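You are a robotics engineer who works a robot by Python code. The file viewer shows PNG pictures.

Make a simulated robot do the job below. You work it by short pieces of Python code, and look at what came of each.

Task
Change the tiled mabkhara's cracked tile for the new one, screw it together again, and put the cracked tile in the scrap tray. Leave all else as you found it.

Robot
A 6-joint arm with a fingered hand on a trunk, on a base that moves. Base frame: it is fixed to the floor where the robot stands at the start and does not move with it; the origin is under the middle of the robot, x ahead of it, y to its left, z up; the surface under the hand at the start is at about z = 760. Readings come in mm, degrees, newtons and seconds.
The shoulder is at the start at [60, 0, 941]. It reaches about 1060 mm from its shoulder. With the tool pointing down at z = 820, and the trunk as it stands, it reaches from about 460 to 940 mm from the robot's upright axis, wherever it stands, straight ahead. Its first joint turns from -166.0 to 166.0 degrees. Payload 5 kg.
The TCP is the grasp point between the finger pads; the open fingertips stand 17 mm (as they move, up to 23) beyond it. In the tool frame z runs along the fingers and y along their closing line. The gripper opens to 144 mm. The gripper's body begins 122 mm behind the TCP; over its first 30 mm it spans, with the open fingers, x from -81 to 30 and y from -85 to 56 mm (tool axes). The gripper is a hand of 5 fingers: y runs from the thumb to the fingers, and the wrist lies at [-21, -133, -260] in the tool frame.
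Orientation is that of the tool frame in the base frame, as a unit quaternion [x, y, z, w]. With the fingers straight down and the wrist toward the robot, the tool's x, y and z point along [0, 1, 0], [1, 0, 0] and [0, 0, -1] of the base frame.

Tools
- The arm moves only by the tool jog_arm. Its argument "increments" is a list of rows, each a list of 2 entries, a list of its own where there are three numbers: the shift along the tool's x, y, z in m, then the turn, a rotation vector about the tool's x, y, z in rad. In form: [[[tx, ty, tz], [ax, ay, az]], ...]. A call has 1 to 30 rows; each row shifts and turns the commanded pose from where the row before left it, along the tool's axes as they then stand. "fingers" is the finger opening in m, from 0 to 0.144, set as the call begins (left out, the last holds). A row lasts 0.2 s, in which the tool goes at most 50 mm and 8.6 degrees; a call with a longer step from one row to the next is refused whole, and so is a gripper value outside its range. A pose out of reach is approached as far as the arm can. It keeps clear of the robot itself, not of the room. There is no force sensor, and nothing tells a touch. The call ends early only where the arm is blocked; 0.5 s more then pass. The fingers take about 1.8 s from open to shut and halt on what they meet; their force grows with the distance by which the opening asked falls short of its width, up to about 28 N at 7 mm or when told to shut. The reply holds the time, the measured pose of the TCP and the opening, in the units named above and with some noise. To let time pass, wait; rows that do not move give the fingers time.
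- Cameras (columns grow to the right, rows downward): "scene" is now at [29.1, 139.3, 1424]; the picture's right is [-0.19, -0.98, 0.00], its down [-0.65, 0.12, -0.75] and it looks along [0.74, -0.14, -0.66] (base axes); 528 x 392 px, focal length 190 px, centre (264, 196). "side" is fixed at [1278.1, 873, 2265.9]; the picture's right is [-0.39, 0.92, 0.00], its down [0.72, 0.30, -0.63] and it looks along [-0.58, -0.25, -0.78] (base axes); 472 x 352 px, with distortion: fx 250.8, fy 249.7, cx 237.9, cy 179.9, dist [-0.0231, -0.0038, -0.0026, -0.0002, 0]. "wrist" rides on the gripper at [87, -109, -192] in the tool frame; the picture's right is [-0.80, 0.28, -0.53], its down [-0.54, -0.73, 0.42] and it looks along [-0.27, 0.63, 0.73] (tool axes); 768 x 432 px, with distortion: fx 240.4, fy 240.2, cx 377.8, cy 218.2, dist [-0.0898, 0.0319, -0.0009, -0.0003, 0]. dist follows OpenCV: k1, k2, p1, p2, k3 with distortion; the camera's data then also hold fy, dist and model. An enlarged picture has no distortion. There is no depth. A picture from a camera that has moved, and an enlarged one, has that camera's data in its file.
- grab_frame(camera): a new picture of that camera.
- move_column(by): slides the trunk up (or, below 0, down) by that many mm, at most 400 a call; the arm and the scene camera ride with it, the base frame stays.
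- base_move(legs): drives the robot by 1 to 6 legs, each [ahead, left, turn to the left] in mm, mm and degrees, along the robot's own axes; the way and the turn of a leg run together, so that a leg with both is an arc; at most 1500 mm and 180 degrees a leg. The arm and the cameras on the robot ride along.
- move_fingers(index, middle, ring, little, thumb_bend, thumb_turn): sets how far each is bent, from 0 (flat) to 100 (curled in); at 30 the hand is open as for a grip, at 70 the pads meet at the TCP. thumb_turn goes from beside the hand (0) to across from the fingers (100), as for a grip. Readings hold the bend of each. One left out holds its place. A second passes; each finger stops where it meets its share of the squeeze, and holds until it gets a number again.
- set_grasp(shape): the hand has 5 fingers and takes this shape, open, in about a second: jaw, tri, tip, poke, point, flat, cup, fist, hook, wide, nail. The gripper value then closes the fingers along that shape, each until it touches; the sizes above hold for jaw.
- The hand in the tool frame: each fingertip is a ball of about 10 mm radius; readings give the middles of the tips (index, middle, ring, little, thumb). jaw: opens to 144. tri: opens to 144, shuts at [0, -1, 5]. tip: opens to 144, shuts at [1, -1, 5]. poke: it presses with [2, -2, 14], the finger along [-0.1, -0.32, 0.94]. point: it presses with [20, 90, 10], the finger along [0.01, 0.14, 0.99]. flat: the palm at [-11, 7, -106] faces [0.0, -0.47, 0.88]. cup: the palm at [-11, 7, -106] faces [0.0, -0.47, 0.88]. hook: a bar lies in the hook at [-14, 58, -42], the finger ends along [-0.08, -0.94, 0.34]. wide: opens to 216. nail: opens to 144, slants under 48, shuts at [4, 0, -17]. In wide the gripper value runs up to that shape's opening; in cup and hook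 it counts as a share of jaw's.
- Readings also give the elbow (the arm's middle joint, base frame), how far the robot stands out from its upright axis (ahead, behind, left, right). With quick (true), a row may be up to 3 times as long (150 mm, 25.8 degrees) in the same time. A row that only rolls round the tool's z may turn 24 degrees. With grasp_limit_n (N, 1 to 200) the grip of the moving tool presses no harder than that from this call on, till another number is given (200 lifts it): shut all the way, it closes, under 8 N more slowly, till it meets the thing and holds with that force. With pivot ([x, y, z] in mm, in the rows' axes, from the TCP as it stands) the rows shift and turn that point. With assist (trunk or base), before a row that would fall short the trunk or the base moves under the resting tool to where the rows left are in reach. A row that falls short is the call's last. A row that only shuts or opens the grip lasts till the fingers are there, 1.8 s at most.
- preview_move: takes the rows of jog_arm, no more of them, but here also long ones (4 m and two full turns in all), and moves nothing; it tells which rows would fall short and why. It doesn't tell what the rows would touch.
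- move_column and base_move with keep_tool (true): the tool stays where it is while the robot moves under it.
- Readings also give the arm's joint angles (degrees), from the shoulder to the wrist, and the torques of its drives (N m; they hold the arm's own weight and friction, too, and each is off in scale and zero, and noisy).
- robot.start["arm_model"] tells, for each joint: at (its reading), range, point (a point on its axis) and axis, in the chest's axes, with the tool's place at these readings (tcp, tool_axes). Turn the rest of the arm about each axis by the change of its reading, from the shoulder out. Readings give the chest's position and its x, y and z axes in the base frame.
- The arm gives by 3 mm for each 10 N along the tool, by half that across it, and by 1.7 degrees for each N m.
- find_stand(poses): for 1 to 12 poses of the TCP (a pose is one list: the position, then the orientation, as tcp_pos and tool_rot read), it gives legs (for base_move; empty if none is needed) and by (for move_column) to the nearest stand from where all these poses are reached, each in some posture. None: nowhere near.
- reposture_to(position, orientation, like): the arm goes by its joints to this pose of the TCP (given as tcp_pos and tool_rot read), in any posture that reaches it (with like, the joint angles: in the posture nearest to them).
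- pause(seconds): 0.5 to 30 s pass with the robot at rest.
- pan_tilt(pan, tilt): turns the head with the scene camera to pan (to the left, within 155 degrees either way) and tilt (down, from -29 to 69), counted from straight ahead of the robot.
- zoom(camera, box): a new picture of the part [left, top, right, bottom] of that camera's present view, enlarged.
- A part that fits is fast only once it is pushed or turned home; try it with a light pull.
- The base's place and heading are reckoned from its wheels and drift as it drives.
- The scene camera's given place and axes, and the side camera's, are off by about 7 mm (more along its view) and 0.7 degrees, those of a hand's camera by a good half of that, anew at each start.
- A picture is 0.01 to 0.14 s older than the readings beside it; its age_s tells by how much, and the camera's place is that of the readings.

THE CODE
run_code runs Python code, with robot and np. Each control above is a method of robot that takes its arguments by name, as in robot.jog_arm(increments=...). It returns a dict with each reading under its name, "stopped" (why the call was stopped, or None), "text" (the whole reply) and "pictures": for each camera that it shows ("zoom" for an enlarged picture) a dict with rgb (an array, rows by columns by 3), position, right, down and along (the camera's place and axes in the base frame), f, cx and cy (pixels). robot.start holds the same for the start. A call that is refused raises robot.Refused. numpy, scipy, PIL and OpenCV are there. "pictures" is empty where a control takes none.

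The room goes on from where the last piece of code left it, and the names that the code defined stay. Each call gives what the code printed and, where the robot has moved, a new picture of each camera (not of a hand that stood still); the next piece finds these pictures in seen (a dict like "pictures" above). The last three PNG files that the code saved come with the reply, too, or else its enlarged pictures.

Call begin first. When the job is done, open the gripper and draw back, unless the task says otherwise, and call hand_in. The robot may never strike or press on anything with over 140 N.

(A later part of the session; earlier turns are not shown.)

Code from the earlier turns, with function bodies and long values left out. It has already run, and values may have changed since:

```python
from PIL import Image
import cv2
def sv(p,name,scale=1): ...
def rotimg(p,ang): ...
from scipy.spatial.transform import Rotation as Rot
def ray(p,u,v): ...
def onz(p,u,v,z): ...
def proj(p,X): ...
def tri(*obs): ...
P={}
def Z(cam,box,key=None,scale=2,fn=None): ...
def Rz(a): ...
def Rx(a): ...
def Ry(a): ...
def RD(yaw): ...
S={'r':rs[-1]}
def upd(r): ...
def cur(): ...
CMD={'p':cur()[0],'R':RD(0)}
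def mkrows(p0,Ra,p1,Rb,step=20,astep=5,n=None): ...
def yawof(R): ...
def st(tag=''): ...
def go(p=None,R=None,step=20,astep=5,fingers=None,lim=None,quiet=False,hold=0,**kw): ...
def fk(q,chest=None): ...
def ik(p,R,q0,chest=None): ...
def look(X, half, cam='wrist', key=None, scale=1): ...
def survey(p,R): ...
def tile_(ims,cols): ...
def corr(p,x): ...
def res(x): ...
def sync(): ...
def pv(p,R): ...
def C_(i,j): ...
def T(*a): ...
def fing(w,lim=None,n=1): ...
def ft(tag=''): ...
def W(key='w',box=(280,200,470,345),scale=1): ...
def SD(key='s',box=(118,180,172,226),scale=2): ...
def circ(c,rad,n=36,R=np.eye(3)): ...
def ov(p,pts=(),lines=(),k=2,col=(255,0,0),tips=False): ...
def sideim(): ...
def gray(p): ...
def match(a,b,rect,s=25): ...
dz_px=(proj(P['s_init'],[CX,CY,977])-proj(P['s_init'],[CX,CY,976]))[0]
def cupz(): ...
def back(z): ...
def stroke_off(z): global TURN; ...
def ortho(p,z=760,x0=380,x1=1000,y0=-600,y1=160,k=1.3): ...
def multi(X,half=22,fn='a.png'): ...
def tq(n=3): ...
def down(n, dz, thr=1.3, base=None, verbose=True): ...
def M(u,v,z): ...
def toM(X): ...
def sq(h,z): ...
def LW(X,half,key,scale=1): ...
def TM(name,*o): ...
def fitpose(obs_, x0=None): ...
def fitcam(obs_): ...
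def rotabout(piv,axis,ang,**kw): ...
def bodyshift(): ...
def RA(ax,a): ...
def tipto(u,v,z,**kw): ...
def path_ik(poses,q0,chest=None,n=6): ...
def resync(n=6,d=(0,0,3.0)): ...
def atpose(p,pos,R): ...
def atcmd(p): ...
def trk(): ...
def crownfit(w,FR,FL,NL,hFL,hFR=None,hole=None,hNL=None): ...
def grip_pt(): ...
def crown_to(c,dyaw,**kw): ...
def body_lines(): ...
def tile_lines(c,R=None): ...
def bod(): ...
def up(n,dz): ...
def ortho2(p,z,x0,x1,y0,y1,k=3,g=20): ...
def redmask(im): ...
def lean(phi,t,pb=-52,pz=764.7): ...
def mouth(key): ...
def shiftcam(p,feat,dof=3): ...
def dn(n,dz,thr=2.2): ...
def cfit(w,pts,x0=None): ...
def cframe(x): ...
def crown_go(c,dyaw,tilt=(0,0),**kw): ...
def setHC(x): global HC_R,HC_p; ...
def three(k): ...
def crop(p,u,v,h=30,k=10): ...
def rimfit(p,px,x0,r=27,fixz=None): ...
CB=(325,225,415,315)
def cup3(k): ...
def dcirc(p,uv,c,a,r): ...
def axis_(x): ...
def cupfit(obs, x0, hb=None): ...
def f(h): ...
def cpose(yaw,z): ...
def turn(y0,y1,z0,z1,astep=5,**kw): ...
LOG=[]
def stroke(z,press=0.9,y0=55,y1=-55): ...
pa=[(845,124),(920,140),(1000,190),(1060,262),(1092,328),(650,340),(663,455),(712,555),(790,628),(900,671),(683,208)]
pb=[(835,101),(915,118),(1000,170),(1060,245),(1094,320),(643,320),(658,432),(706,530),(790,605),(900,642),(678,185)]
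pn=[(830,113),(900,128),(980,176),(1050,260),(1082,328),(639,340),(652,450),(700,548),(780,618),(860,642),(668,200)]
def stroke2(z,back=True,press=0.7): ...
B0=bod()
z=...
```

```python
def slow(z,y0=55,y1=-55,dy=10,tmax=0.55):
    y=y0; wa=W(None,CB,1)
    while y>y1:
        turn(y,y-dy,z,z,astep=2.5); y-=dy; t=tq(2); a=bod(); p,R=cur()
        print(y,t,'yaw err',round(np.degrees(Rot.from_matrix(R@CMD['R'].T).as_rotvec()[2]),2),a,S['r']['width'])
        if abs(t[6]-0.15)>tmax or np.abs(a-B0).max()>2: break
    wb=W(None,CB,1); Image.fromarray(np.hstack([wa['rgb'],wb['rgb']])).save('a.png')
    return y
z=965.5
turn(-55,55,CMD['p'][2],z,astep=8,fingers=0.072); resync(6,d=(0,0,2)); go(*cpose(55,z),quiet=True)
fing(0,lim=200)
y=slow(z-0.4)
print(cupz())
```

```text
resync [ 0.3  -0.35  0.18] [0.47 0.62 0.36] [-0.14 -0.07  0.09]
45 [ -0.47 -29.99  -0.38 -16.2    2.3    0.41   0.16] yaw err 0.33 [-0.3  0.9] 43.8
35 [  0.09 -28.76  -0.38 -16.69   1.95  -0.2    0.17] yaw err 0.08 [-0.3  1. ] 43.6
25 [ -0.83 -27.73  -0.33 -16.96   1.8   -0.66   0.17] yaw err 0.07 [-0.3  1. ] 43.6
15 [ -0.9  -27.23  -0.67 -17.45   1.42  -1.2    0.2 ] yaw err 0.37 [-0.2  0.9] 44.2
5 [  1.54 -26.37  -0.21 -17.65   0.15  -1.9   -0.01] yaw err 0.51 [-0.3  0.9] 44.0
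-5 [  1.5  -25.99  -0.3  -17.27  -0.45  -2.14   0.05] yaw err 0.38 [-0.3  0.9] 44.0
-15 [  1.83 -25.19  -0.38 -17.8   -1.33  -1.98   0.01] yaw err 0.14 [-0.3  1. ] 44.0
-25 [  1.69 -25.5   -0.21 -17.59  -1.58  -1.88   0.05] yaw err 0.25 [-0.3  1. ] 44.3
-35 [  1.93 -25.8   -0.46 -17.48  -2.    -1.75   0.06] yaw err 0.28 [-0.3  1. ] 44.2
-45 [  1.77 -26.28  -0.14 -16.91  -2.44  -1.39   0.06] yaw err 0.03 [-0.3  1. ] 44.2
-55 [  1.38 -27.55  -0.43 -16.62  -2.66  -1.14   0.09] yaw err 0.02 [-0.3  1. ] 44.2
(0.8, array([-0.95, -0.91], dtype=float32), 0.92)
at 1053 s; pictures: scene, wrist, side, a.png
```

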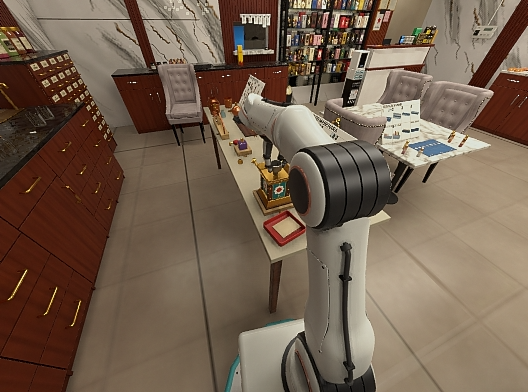

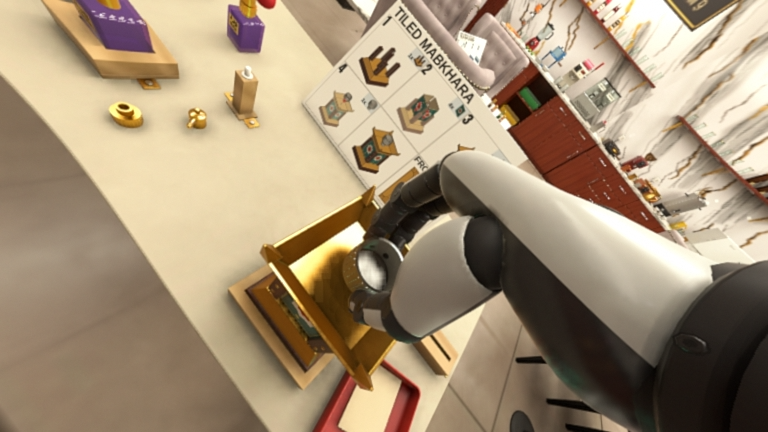

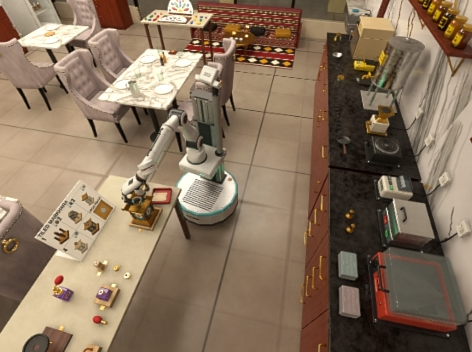

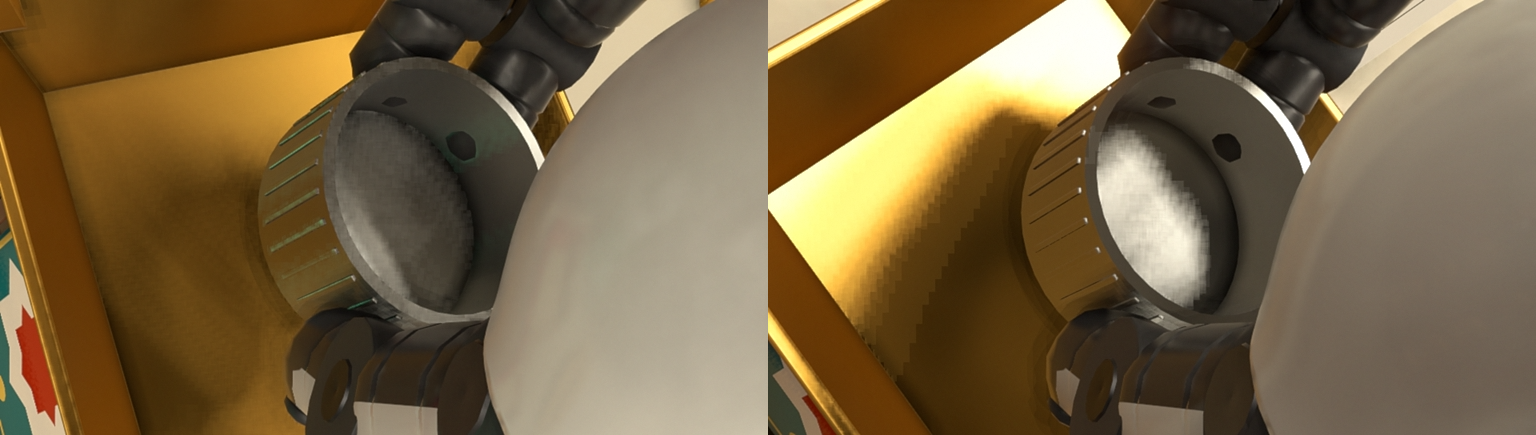

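```python
fing(72); print(cupz())
z=965.3
turn(-55,55,CMD['p'][2],z,astep=8,fingers=0.072); resync(6,d=(0,0,2)); go(*cpose(55,z),quiet=True)
fing(0,lim=200)
y=slow(z-0.4,tmax=0.45)
```

```text
(0.8, array([-1.15, -0.8 ], dtype=float32), 0.97)
resync [-1.24 -2.67 -0.75] [0.59 0.63 0.78] [ 0.13 -0.1   0.14]
45 [  1.58 -29.89  -0.29 -16.79   1.48  -0.3    0.07] yaw err 0.08 [-0.4  1. ] 42.2
35 [ -0.12 -29.06  -0.39 -16.93   1.98  -0.29   0.15] yaw err 0.13 [-0.4  1. ] 42.2
25 [ -1.06 -27.87  -0.29 -17.16   1.79  -0.67   0.23] yaw err 0.32 [-0.4  1. ] 42.1
15 [  1.38 -26.73  -0.51 -17.68   0.72  -1.58   0.07] yaw err 0.11 [-0.4  1. ] 42.1
5 [  2.33 -26.2   -0.18 -17.69  -0.06  -2.07   0.04] yaw err 0.11 [-0.4  1. ] 42.0
-5 [  2.01 -25.97  -0.47 -17.39  -0.81  -2.22   0.07] yaw err 0.22 [-0.4  1. ] 41.9
-15 [  3.79 -24.01  -0.34 -17.23  -1.78  -2.41   0.01] yaw err 0.21 [-0.5  1. ] 41.5
-25 [  1.77 -25.63  -0.45 -17.92  -1.58  -1.85   0.15] yaw err 0.35 [-0.5  0.5] 41.5
-35 [  2.91 -25.54  -0.41 -17.46  -2.21  -1.62   0.12] yaw err 0.44 [-0.5  0.5] 41.3
-45 [  3.78 -26.36  -0.27 -16.88  -2.95  -0.97   0.17] yaw err 0.18 [-0.5  0.5] 41.7
-55 [  2.49 -27.9   -0.4  -16.79  -2.89  -0.85   0.28] yaw err 0.53 [-0.5  0.6] 41.4
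at 1081 s; pictures: scene, wrist, side, a.png
```

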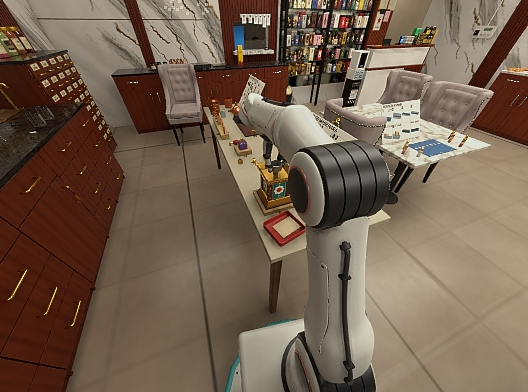

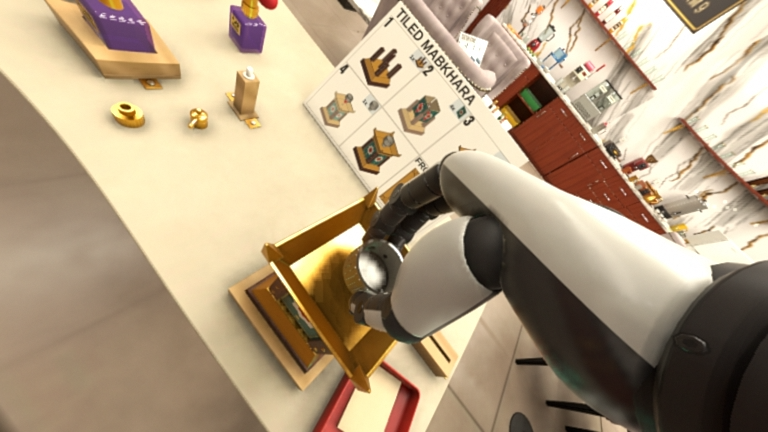

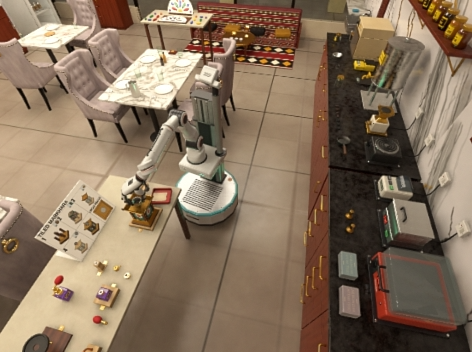

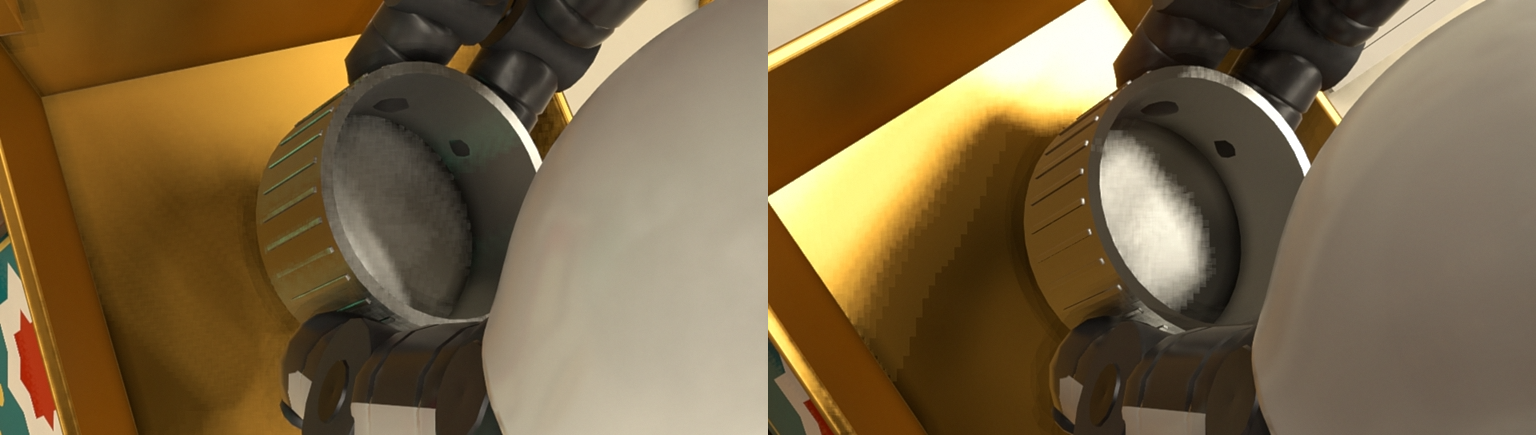

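```python
fing(72); print(cupz(),bod())
z=965.3
turn(-55,40,CMD['p'][2],z,astep=8,fingers=0.072); resync(8,d=(0,0,2)); go(*cpose(40,z),quiet=True)
fing(0,lim=200)
def strip(): 
    w=W(None,CB,1); return w['rgb'][90:330,245:385]
ST=[strip()]; y=40; print(tq(3))
for i in range(10):
    turn(y,y-5,z-0.3,z-0.3,astep=2.5); y-=5; t=tq(2); a=bod(); p,R=cur(); ST.append(strip())
    print(y,t,'yaw err',round(np.degrees(Rot.from_matrix(R@CMD['R'].T).as_rotvec()[2]),2),a,S['r']['width'])
    if abs(t[6]-0.15)>0.6 or np.abs(a-B0).max()>2: break
Image.fromarray(np.hstack(ST)).save('a.png')
```

```text
(0.71, array([-1.15, -0.64], dtype=float32), 0.97) [-0.5  0.6]
resync [ 0.46 -2.44 -0.91] [0.62 0.4  0.56] [ 0.2  -0.01 -0.05]
[  0.57 -28.85  -0.13 -16.43   1.59  -0.01   0.13]
35 [  2.21 -27.13  -0.15 -16.34   0.87  -0.98   0.11] yaw err 0.49 [-0.5  1. ] 41.8
30 [  1.38 -26.41  -0.28 -16.14   1.1   -1.21   0.23] yaw err 1.02 [-0.5  0.5] 41.8
25 [  2.37 -25.91  -0.3  -15.84   0.6   -1.23   0.23] yaw err 0.73 [-0.5  1. ] 42.0
20 [  1.81 -27.45  -0.32 -17.16   0.84  -1.3    0.38] yaw err 1.03 [-0.5  1. ] 42.5
15 [  2.2  -26.71  -0.32 -17.58   0.62  -1.63   0.34] yaw err 1.1 [-1.   0.5] 42.5
10 [  2.75 -26.75  -0.59 -17.1    0.26  -1.73   0.44] yaw err 1.12 [-1.   0.4] 42.5
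5 [  1.99 -26.56  -0.52 -17.69   0.24  -1.88   0.52] yaw err 1.0 [-1.   0.4] 42.5
0 [  3.6  -26.2   -0.45 -17.59  -0.59  -2.12   0.4 ] yaw err 1.13 [-1.   0.4] 42.9
-5 [  2.52 -26.07  -0.32 -17.78  -0.33  -2.02   0.49] yaw err 1.27 [-1.   0.4] 42.9
-10 [  3.55 -25.54  -0.3  -17.68  -0.74  -1.89   0.49] yaw err 1.49 [-1.   0.4] 42.9
at 1107 s; pictures: scene, wrist, side, a.png
```

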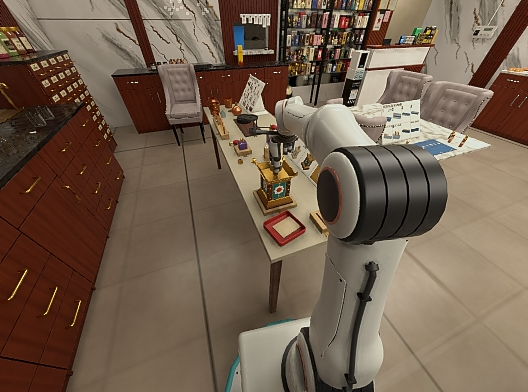

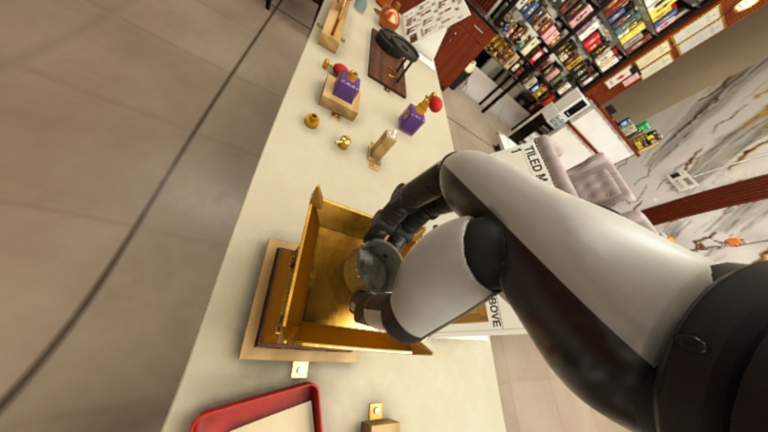

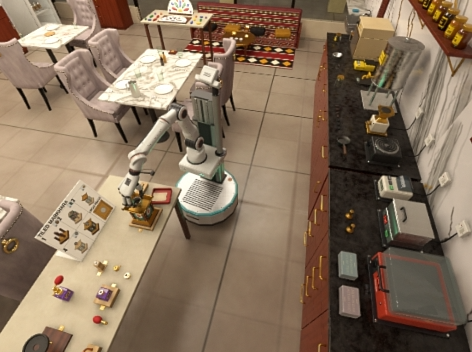

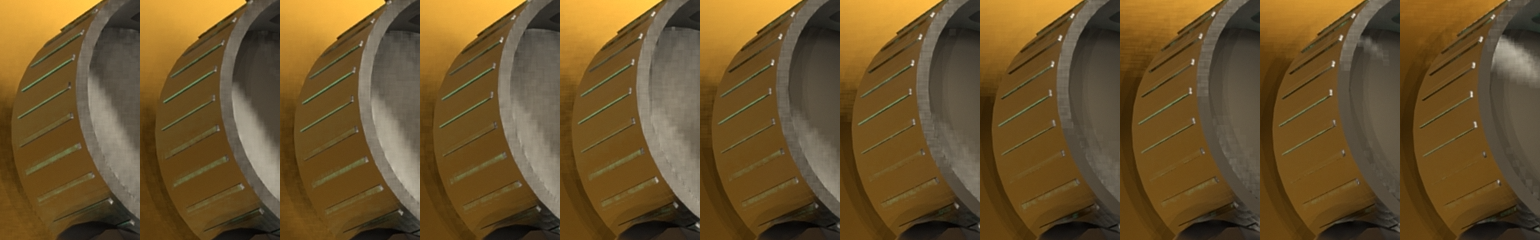

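```python
ST=[strip()]
for i in range(9):
    turn(y,y-5,z-0.3,z-0.3,astep=2.5); y-=5; t=tq(2); a=bod(); p,R=cur(); ST.append(strip())
    print(y,t,'yaw err',round(np.degrees(Rot.from_matrix(R@CMD['R'].T).as_rotvec()[2]),2),a,S['r']['width'])
    if abs(t[6]-0.15)>0.8 or np.abs(a-B0).max()>2: break
Image.fromarray(np.hstack(ST)).save('a.png')
print(cupz()); sv(SD(None),'s.png')
```

```text
-15 [  3.81 -25.15  -0.42 -17.59  -1.41  -1.82   0.47] yaw err 1.35 [-1.   0.4] 42.9
-20 [  4.07 -25.3   -0.4  -17.66  -1.58  -1.62   0.56] yaw err 1.36 [-0.4  1. ] 42.6
-25 [  4.04 -25.7   -0.28 -17.87  -1.8   -1.38   0.55] yaw err 1.24 [-0.4  0.9] 42.6
-30 [  4.25 -26.91  -0.24 -16.59  -2.05  -0.61   0.47] yaw err 1.49 [-0.3  0.9] 42.2
-35 [  4.42 -26.76  -0.37 -16.6   -2.41  -0.52   0.53] yaw err 1.72 [-0.4  0.4] 42.1
-40 [  3.69 -26.58  -0.36 -17.43  -2.31  -0.73   0.62] yaw err 1.34 [-0.3  0.4] 42.1
-45 [  4.11 -26.66  -0.45 -16.99  -2.7   -0.55   0.71] yaw err 1.92 [-0.3  0.4] 41.5
-50 [  3.29 -27.4   -0.46 -17.34  -2.72  -0.41   0.74] yaw err 1.84 [-0.2  0.4] 41.7
-55 [  4.15 -28.38  -0.45 -16.34  -2.9    0.34   0.65] yaw err 2.09 [0.  0.2] 41.8
(0.43, array([ 0.06, -0.79], dtype=float32), 0.95)
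at 1119 s; pictures: scene, wrist, side, a.png, s.png
```

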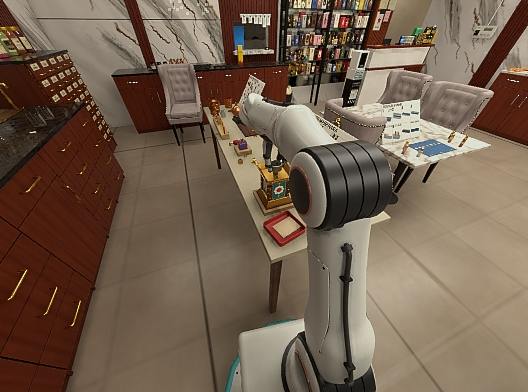

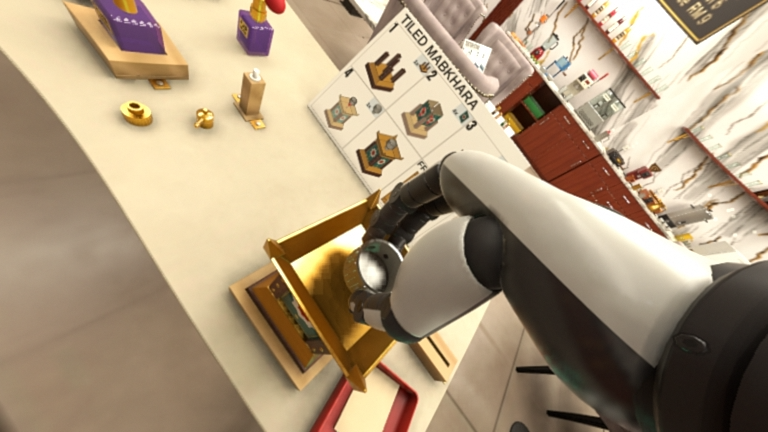

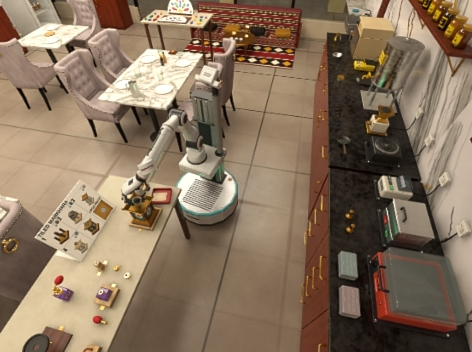

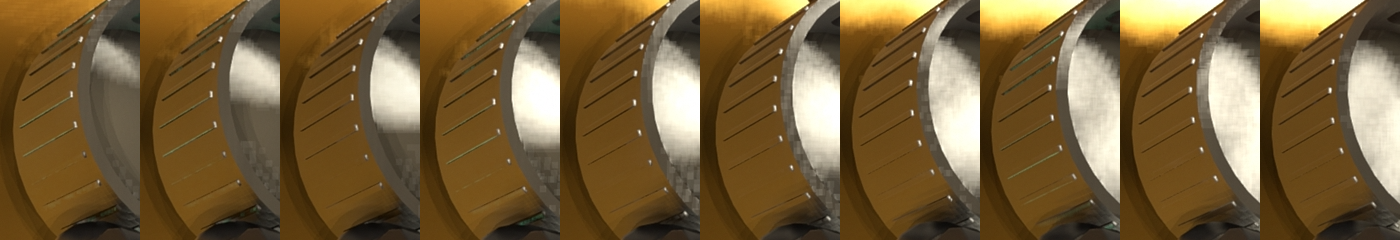

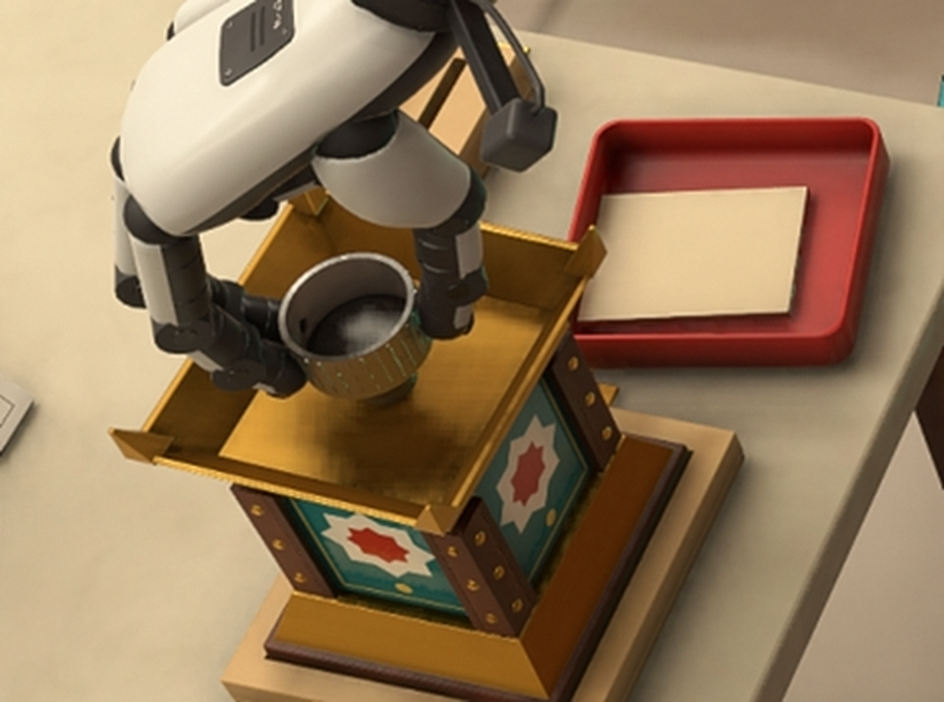

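```python
turn(-55,-51,z-0.3,z-0.3,astep=2); print(tq(2))
fing(50); fing(72)
q=SD('s')
print('cup',cupz()); 
for nm,rect in dict(body=(225,500,330,680),post2=(560,340,625,470),post3=(450,540,530,640),hNL=(565,205,615,275),hFL=(410,490,470,535),hFR=(105,425,180,475)).items():
    print(nm,match(P['s_init'],q,rect,s=18))
print(dz_px)
resync(8,d=(0,0,2)); go(*cpose(-55,z),quiet=True)
turn(-55,40,z,z,astep=8,fingers=0.072); resync(6,d=(0,0,2)); go(*cpose(40,z),quiet=True)
sv(Z('scene',(263,155,288,185),None,2),'c.png')
```

```text
[  2.79 -27.02  -0.33 -16.61  -2.62  -0.68   0.67]
cup (0.3, array([-0.58, -0.22], dtype=float32), 0.98)
body (array([-0.23, -0.75], dtype=float32), 0.9915616512298584)
post2 (array([-0.28,  0.31], dtype=float32), 0.9827526807785034)
post3 (array([-1.11, -0.42], dtype=float32), 0.972914457321167)
hNL (array([-4.87,  2.53], dtype=float32), 0.7530046701431274)
hFL (array([-7.95,  3.66], dtype=float32), 0.8965758085250854)
hFR (array([-2.8, -4.9], dtype=float32), 0.9949010014533997)
[-0.75 -1.37]
resync [ 0.6  -1.13  0.84] [0.67 0.86 0.7 ] [-0.15 -0.3  -0.1 ]
resync [-0.67 -0.54 -0.17] [0.7  0.81 0.23] [0.21 0.18 0.2 ]
at 1133 s; pictures: scene, wrist, side, s.png, c.png
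```

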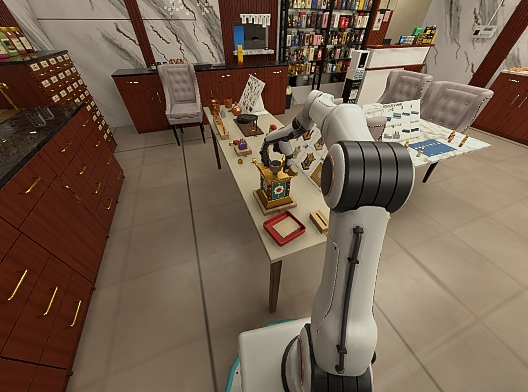

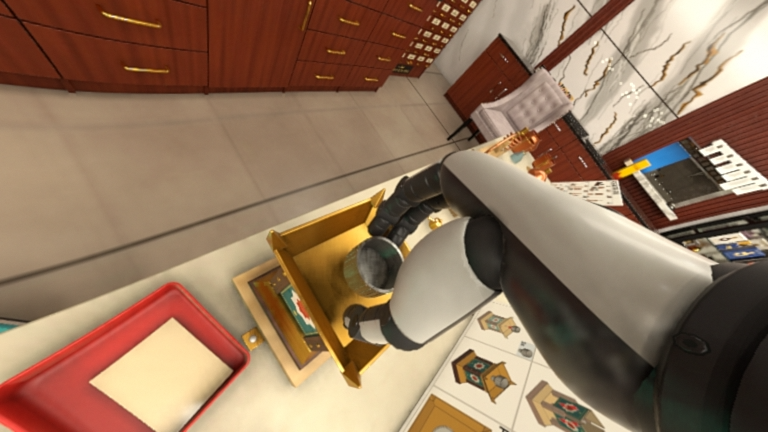

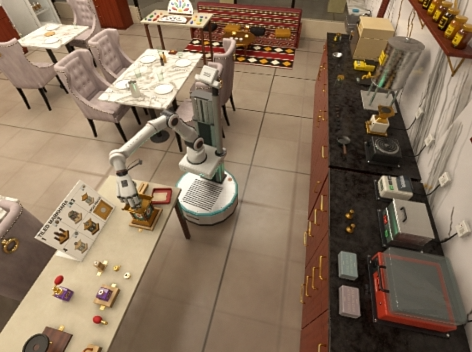

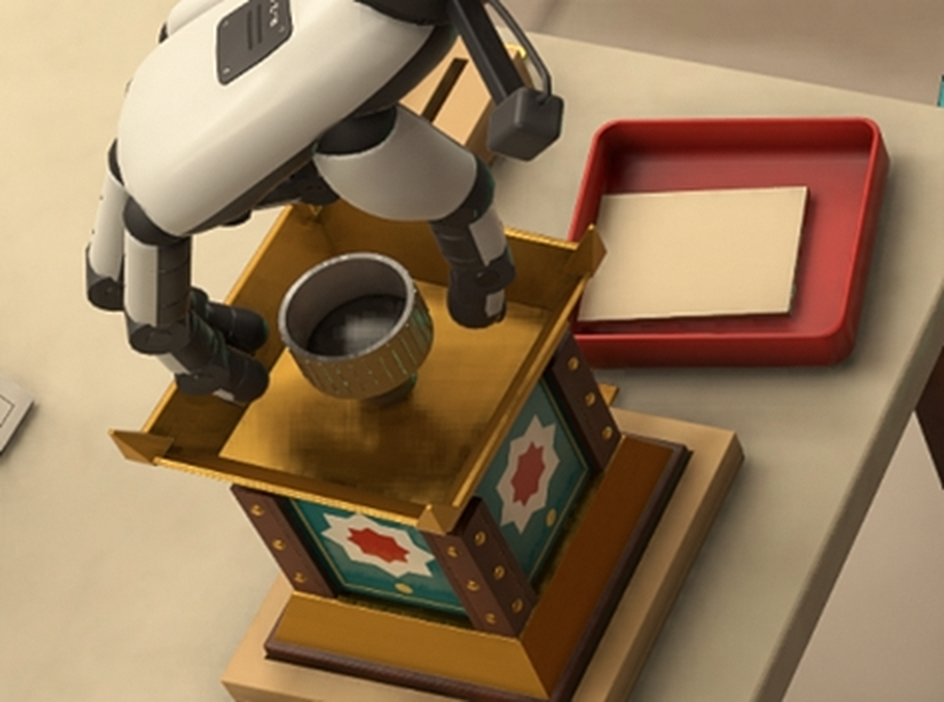

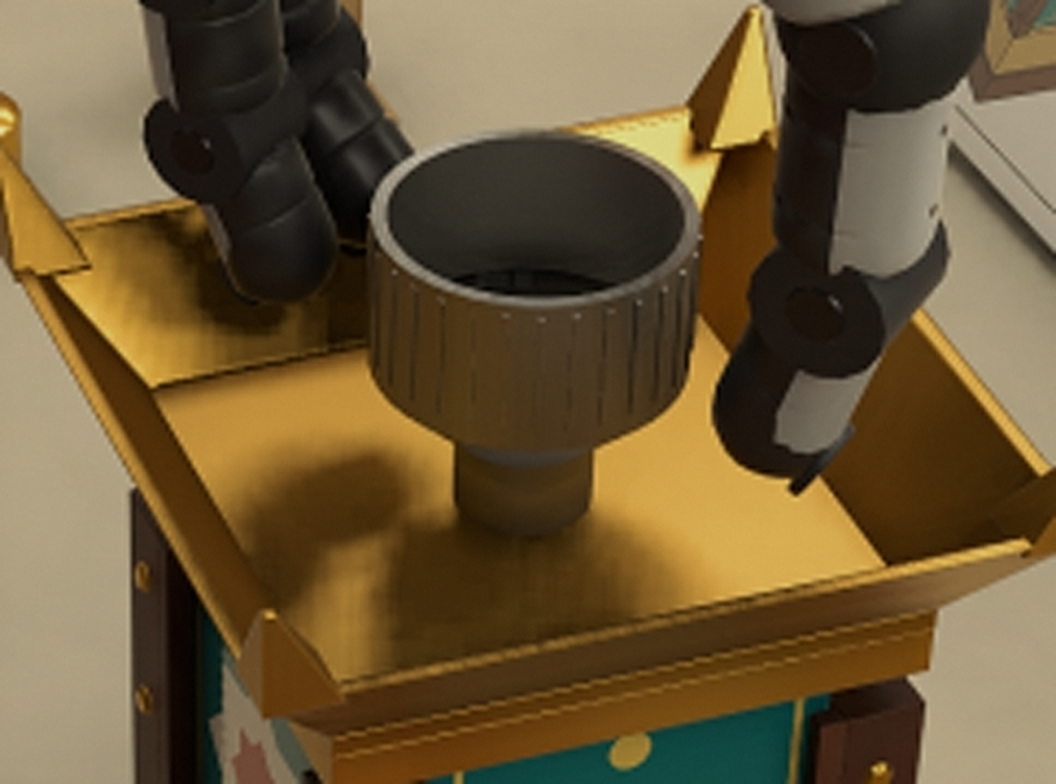

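```python
c_before=Z('scene',(263,155,288,185),None,2)
fing(0,lim=200); y=40; ST=[strip()]; print(tq(3))
for i in range(8):
    turn(y,y-4,z-0.3,z-0.3,astep=2); y-=4; t=tq(2); a=bod(); p,R=cur(); ST.append(strip())
    print(y,t,'yaw err',round(np.degrees(Rot.from_matrix(R@CMD['R'].T).as_rotvec()[2]),2),a,S['r']['width'])
    if abs(t[6]-0.15)>0.85 or np.abs(a-B0).max()>2: break
Image.fromarray(np.hstack(ST)).save('a.png')
```

```text
[ -0.25 -29.85  -0.35 -16.76   2.21   0.38   0.2 ]
36 [  0.71 -28.37  -0.42 -17.37   1.87  -0.59   0.22] yaw err 0.51 [0.  0.2] 43.1
32 [  1.64 -28.16  -0.61 -18.38   1.77  -1.37   0.41] yaw err 1.38 [0.  0.2] 41.5
28 [  3.12 -27.44  -0.34 -18.81   1.36  -1.8    0.73] yaw err 1.59 [0.  0.3] 41.1
24 [  2.49 -27.91  -0.33 -17.66   1.36  -1.34   0.9 ] yaw err 1.99 [0.  0.3] 40.7
20 [  3.5  -26.98  -0.39 -18.38   0.95  -1.97   0.86] yaw err 1.92 [0.1 0.3] 41.4
16 [ -1.49 -27.42  -0.42 -16.14   2.04   0.08   1.14] yaw err 1.82 [0.1 0.2] 42.5
at 1144 s; pictures: scene, wrist, side, a.png
```

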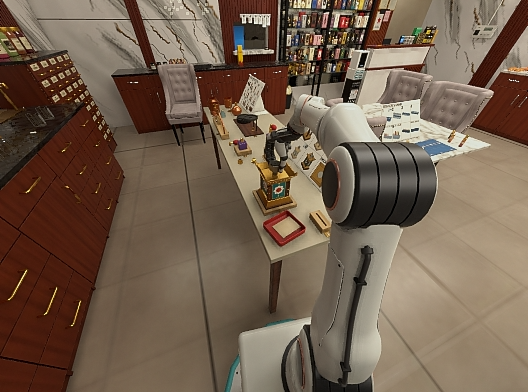

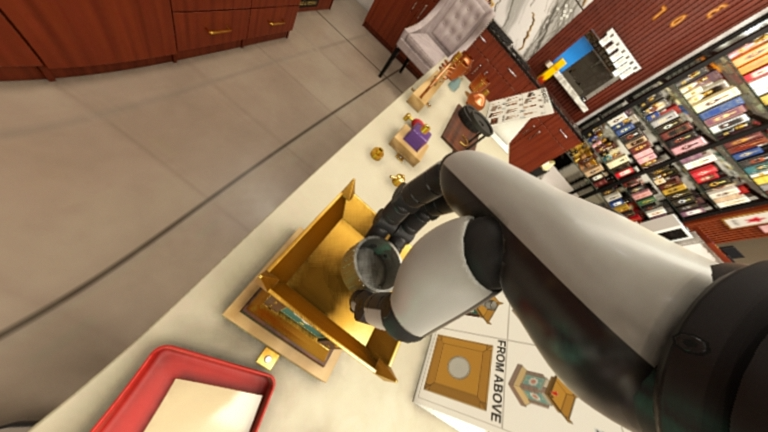

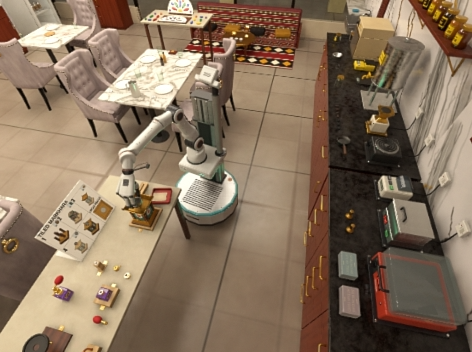

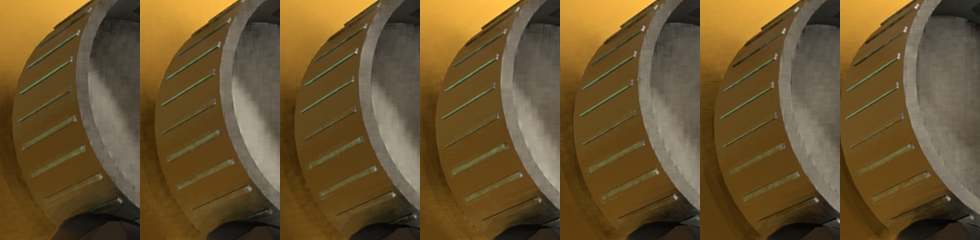

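```python
turn(y,y+3,z-0.3,z-0.3,astep=1.5)
fing(50); fing(76); print(bod(),S['r']['width'])
go(CMD['p']+[0,0,60],step=8)
CMD['p'],CMD['R']=cur()
print(pv([560,-200,1040],RD(16)))
go([560,-200,1040],RD(16),step=15)
q=SD('s')
print('cup',cupz())
for nm,rect in dict(body=(225,500,330,680),post2=(560,340,625,470),post3=(450,540,530,640),hFR=(105,425,180,475)).items():
    print(nm,match(P['s_init'],q,rect,s=18))
sv(Z('scene',(250,145,305,220),None,2),'c.png')
sv(Z('scene',(255,195,340,255),None,2),'t.png')
```

```text
[0.1 0.1] 77.1
 t 1149.1 p [ 708.1  -45.7 1023.8] yaw 19.0 dP [ 1.54 -0.24 -1.2 ] dR [-0.25  0.04 -0.04] w 76.5 tq [-0.17, -26.59, -0.36, -17.63, 1.16, -1.06, 0.17] stop None
every row is in reach
fingertips at the last pose, as now bent (base frame): [[601.0, -175.0, 1036.0], [609.0, -199.0, 1036.0], [559.0, -237.0, 1118.0], [561.0, -253.0, 1127.0], [512.0, -214.0, 1036.0]]
 t 1152.8 p [ 558.2 -201.7 1040.5] yaw 15.8 dP [-1.8 -1.7  0.5] dR [ 0.43 -0.18 -0.15] w 76.5 tq [0.26, -19.97, -0.21, -16.77, 1.98, -0.27, 0.11] stop None
cup (0.34, array([-0.71, -0.22], dtype=float32), 0.63)
body (array([ 0.3, -0.5], dtype=float32), 0.9873135685920715)
post2 (array([0.23, 0.81], dtype=float32), 0.978698194026947)
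post3 (array([-1.91,  0.43], dtype=float32), 0.9734029769897461)
hFR (array([-2.64, -5.09], dtype=float32), 0.9922144412994385)
at 1153 s; pictures: scene, wrist, side, s.png, c.png, t.png
```

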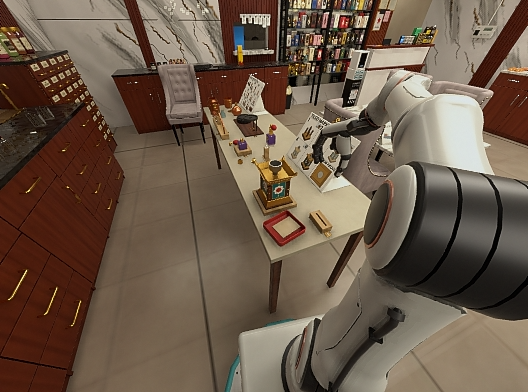

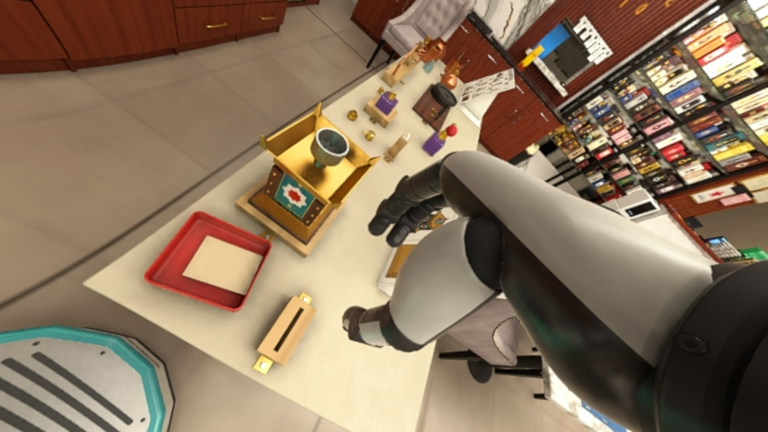

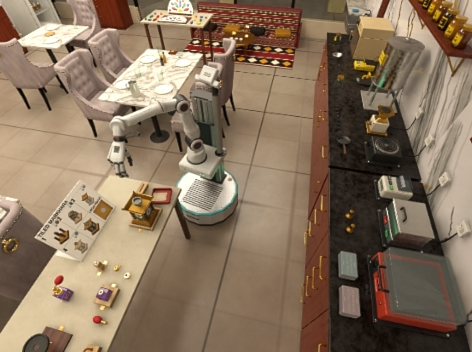

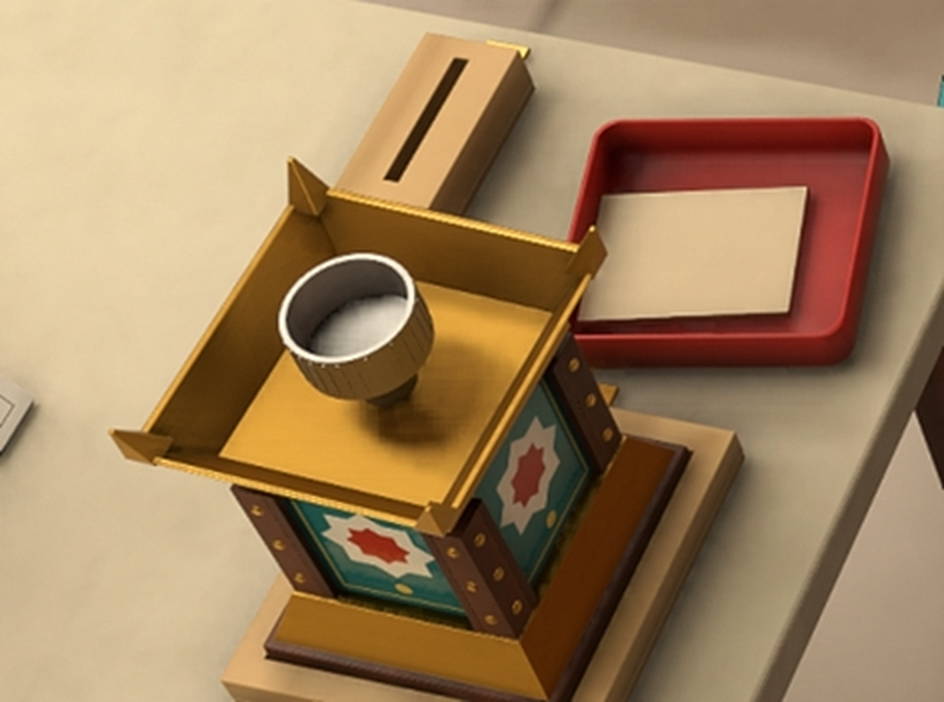

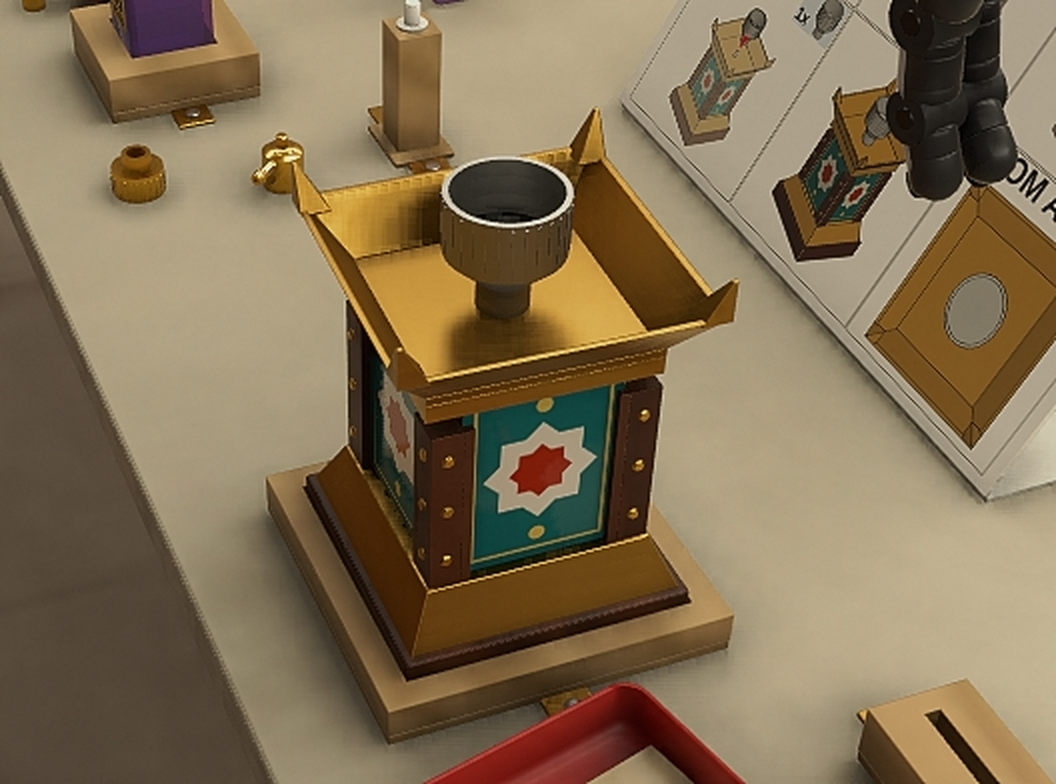

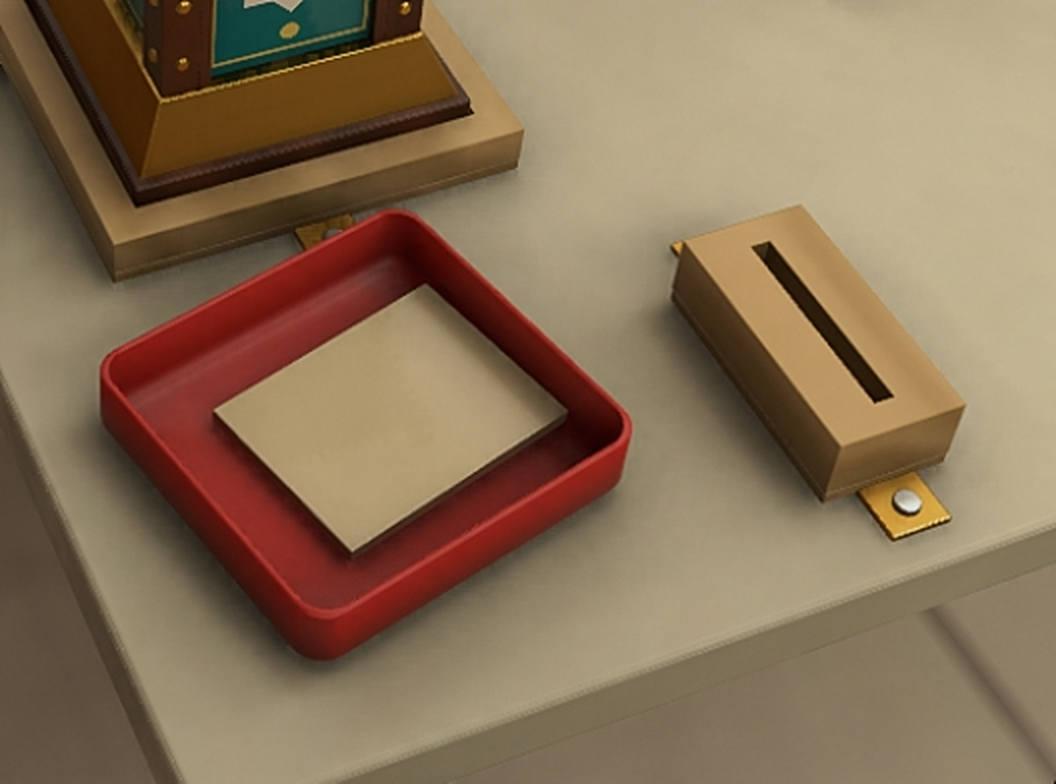

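```python
r=upd(robot.pause(seconds=2))
a0=robot.start['pictures']['side']['rgb']; a1=robot.grab_frame(camera='side')['pictures']['side']['rgb']
c0=robot.start['pictures']['scene']['rgb']; c1=robot.grab_frame(camera='scene')['pictures']['scene']['rgb']
f=lambda a,b:cv2.resize(a[b[1]:b[3],b[0]:b[2]],None,fx=4,fy=4,interpolation=cv2.INTER_CUBIC)
Image.fromarray(np.hstack([f(a0,(0,160,190,352)),f(a1,(0,160,190,352))])).save('a.png')
Image.fromarray(np.hstack([f(c0,(195,70,385,265)),f(c1,(195,70,385,265))])).save('b.png')
```

```text
at 1155 s; pictures: scene, wrist, side, a.png, b.png
```

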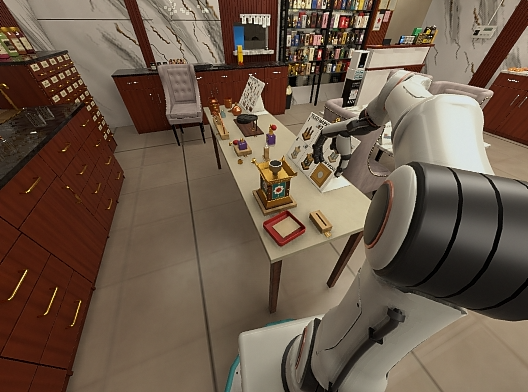

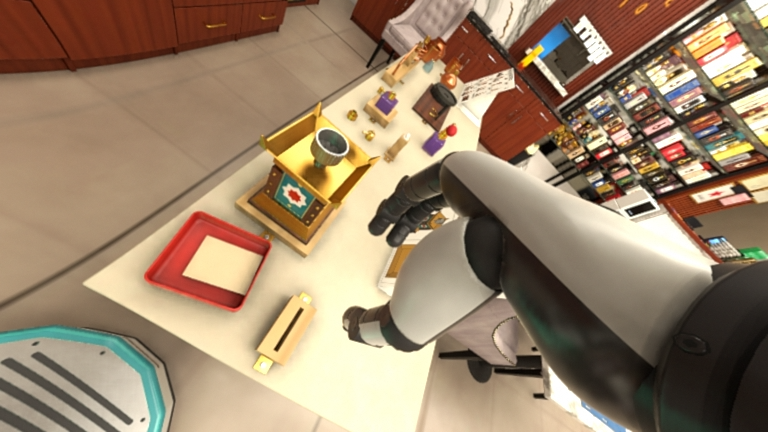

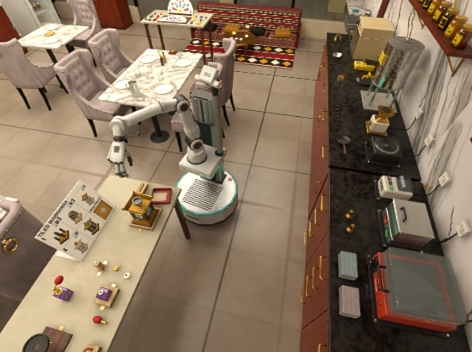

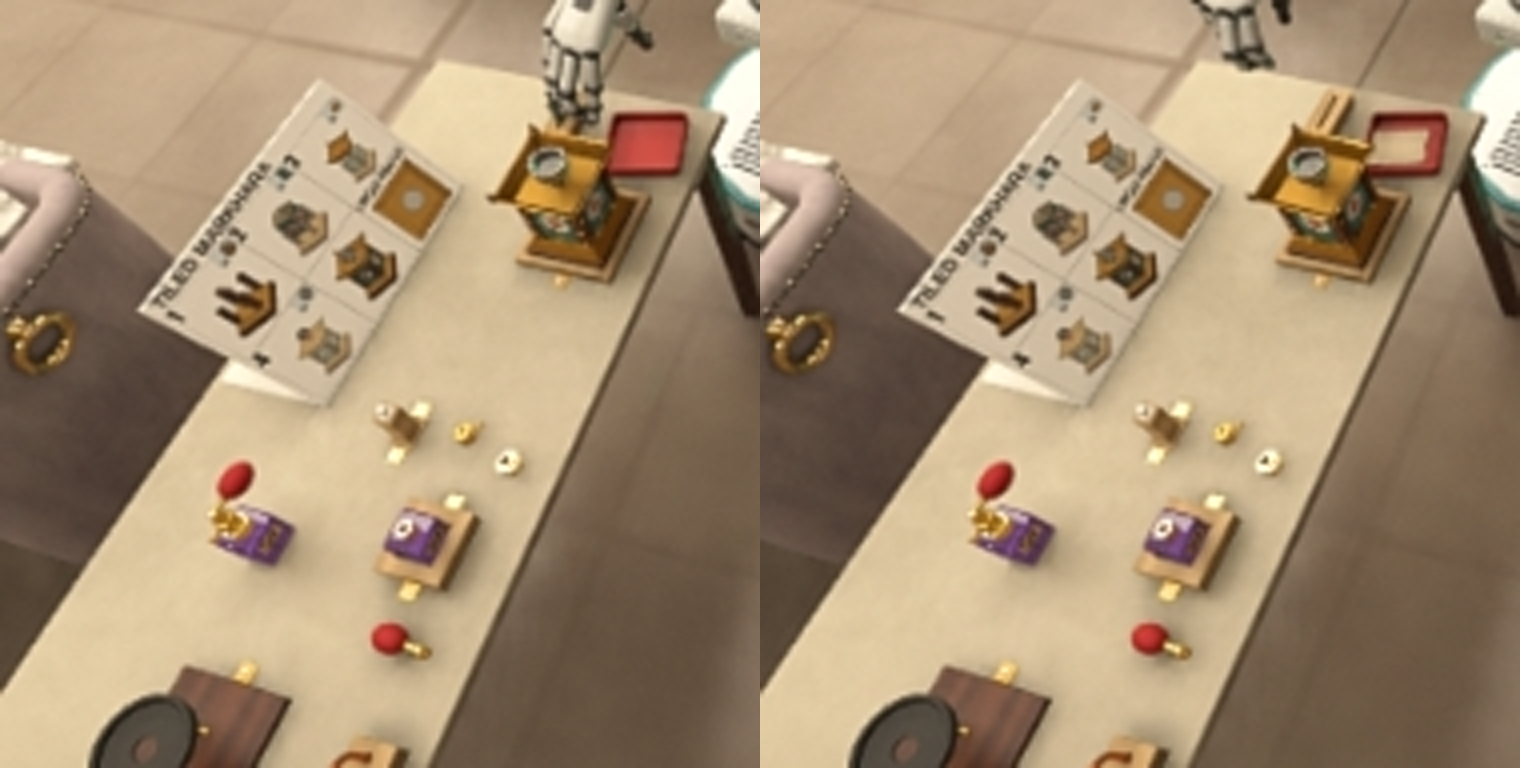

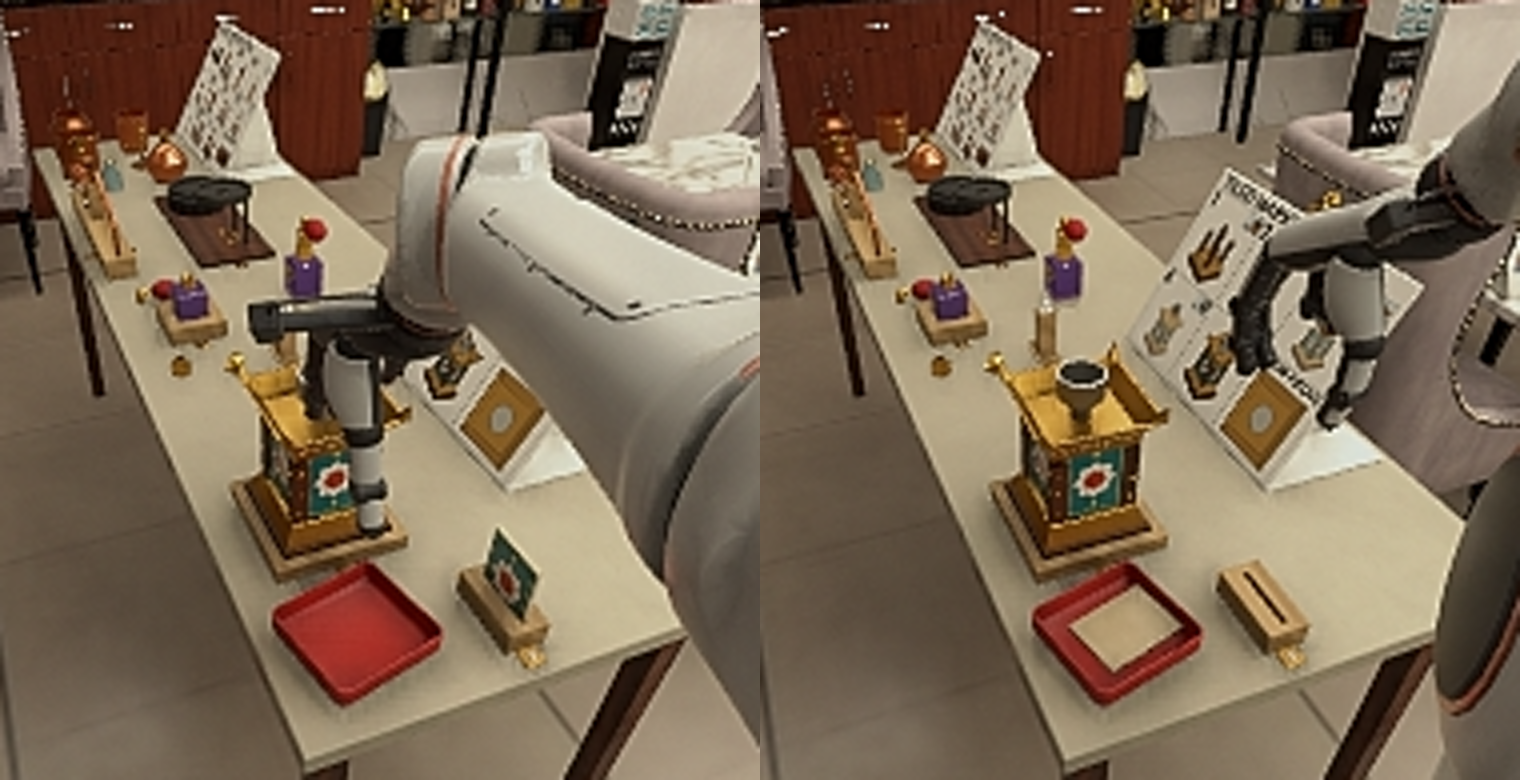

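Request:
hand_in()

```text
Handed in.
```

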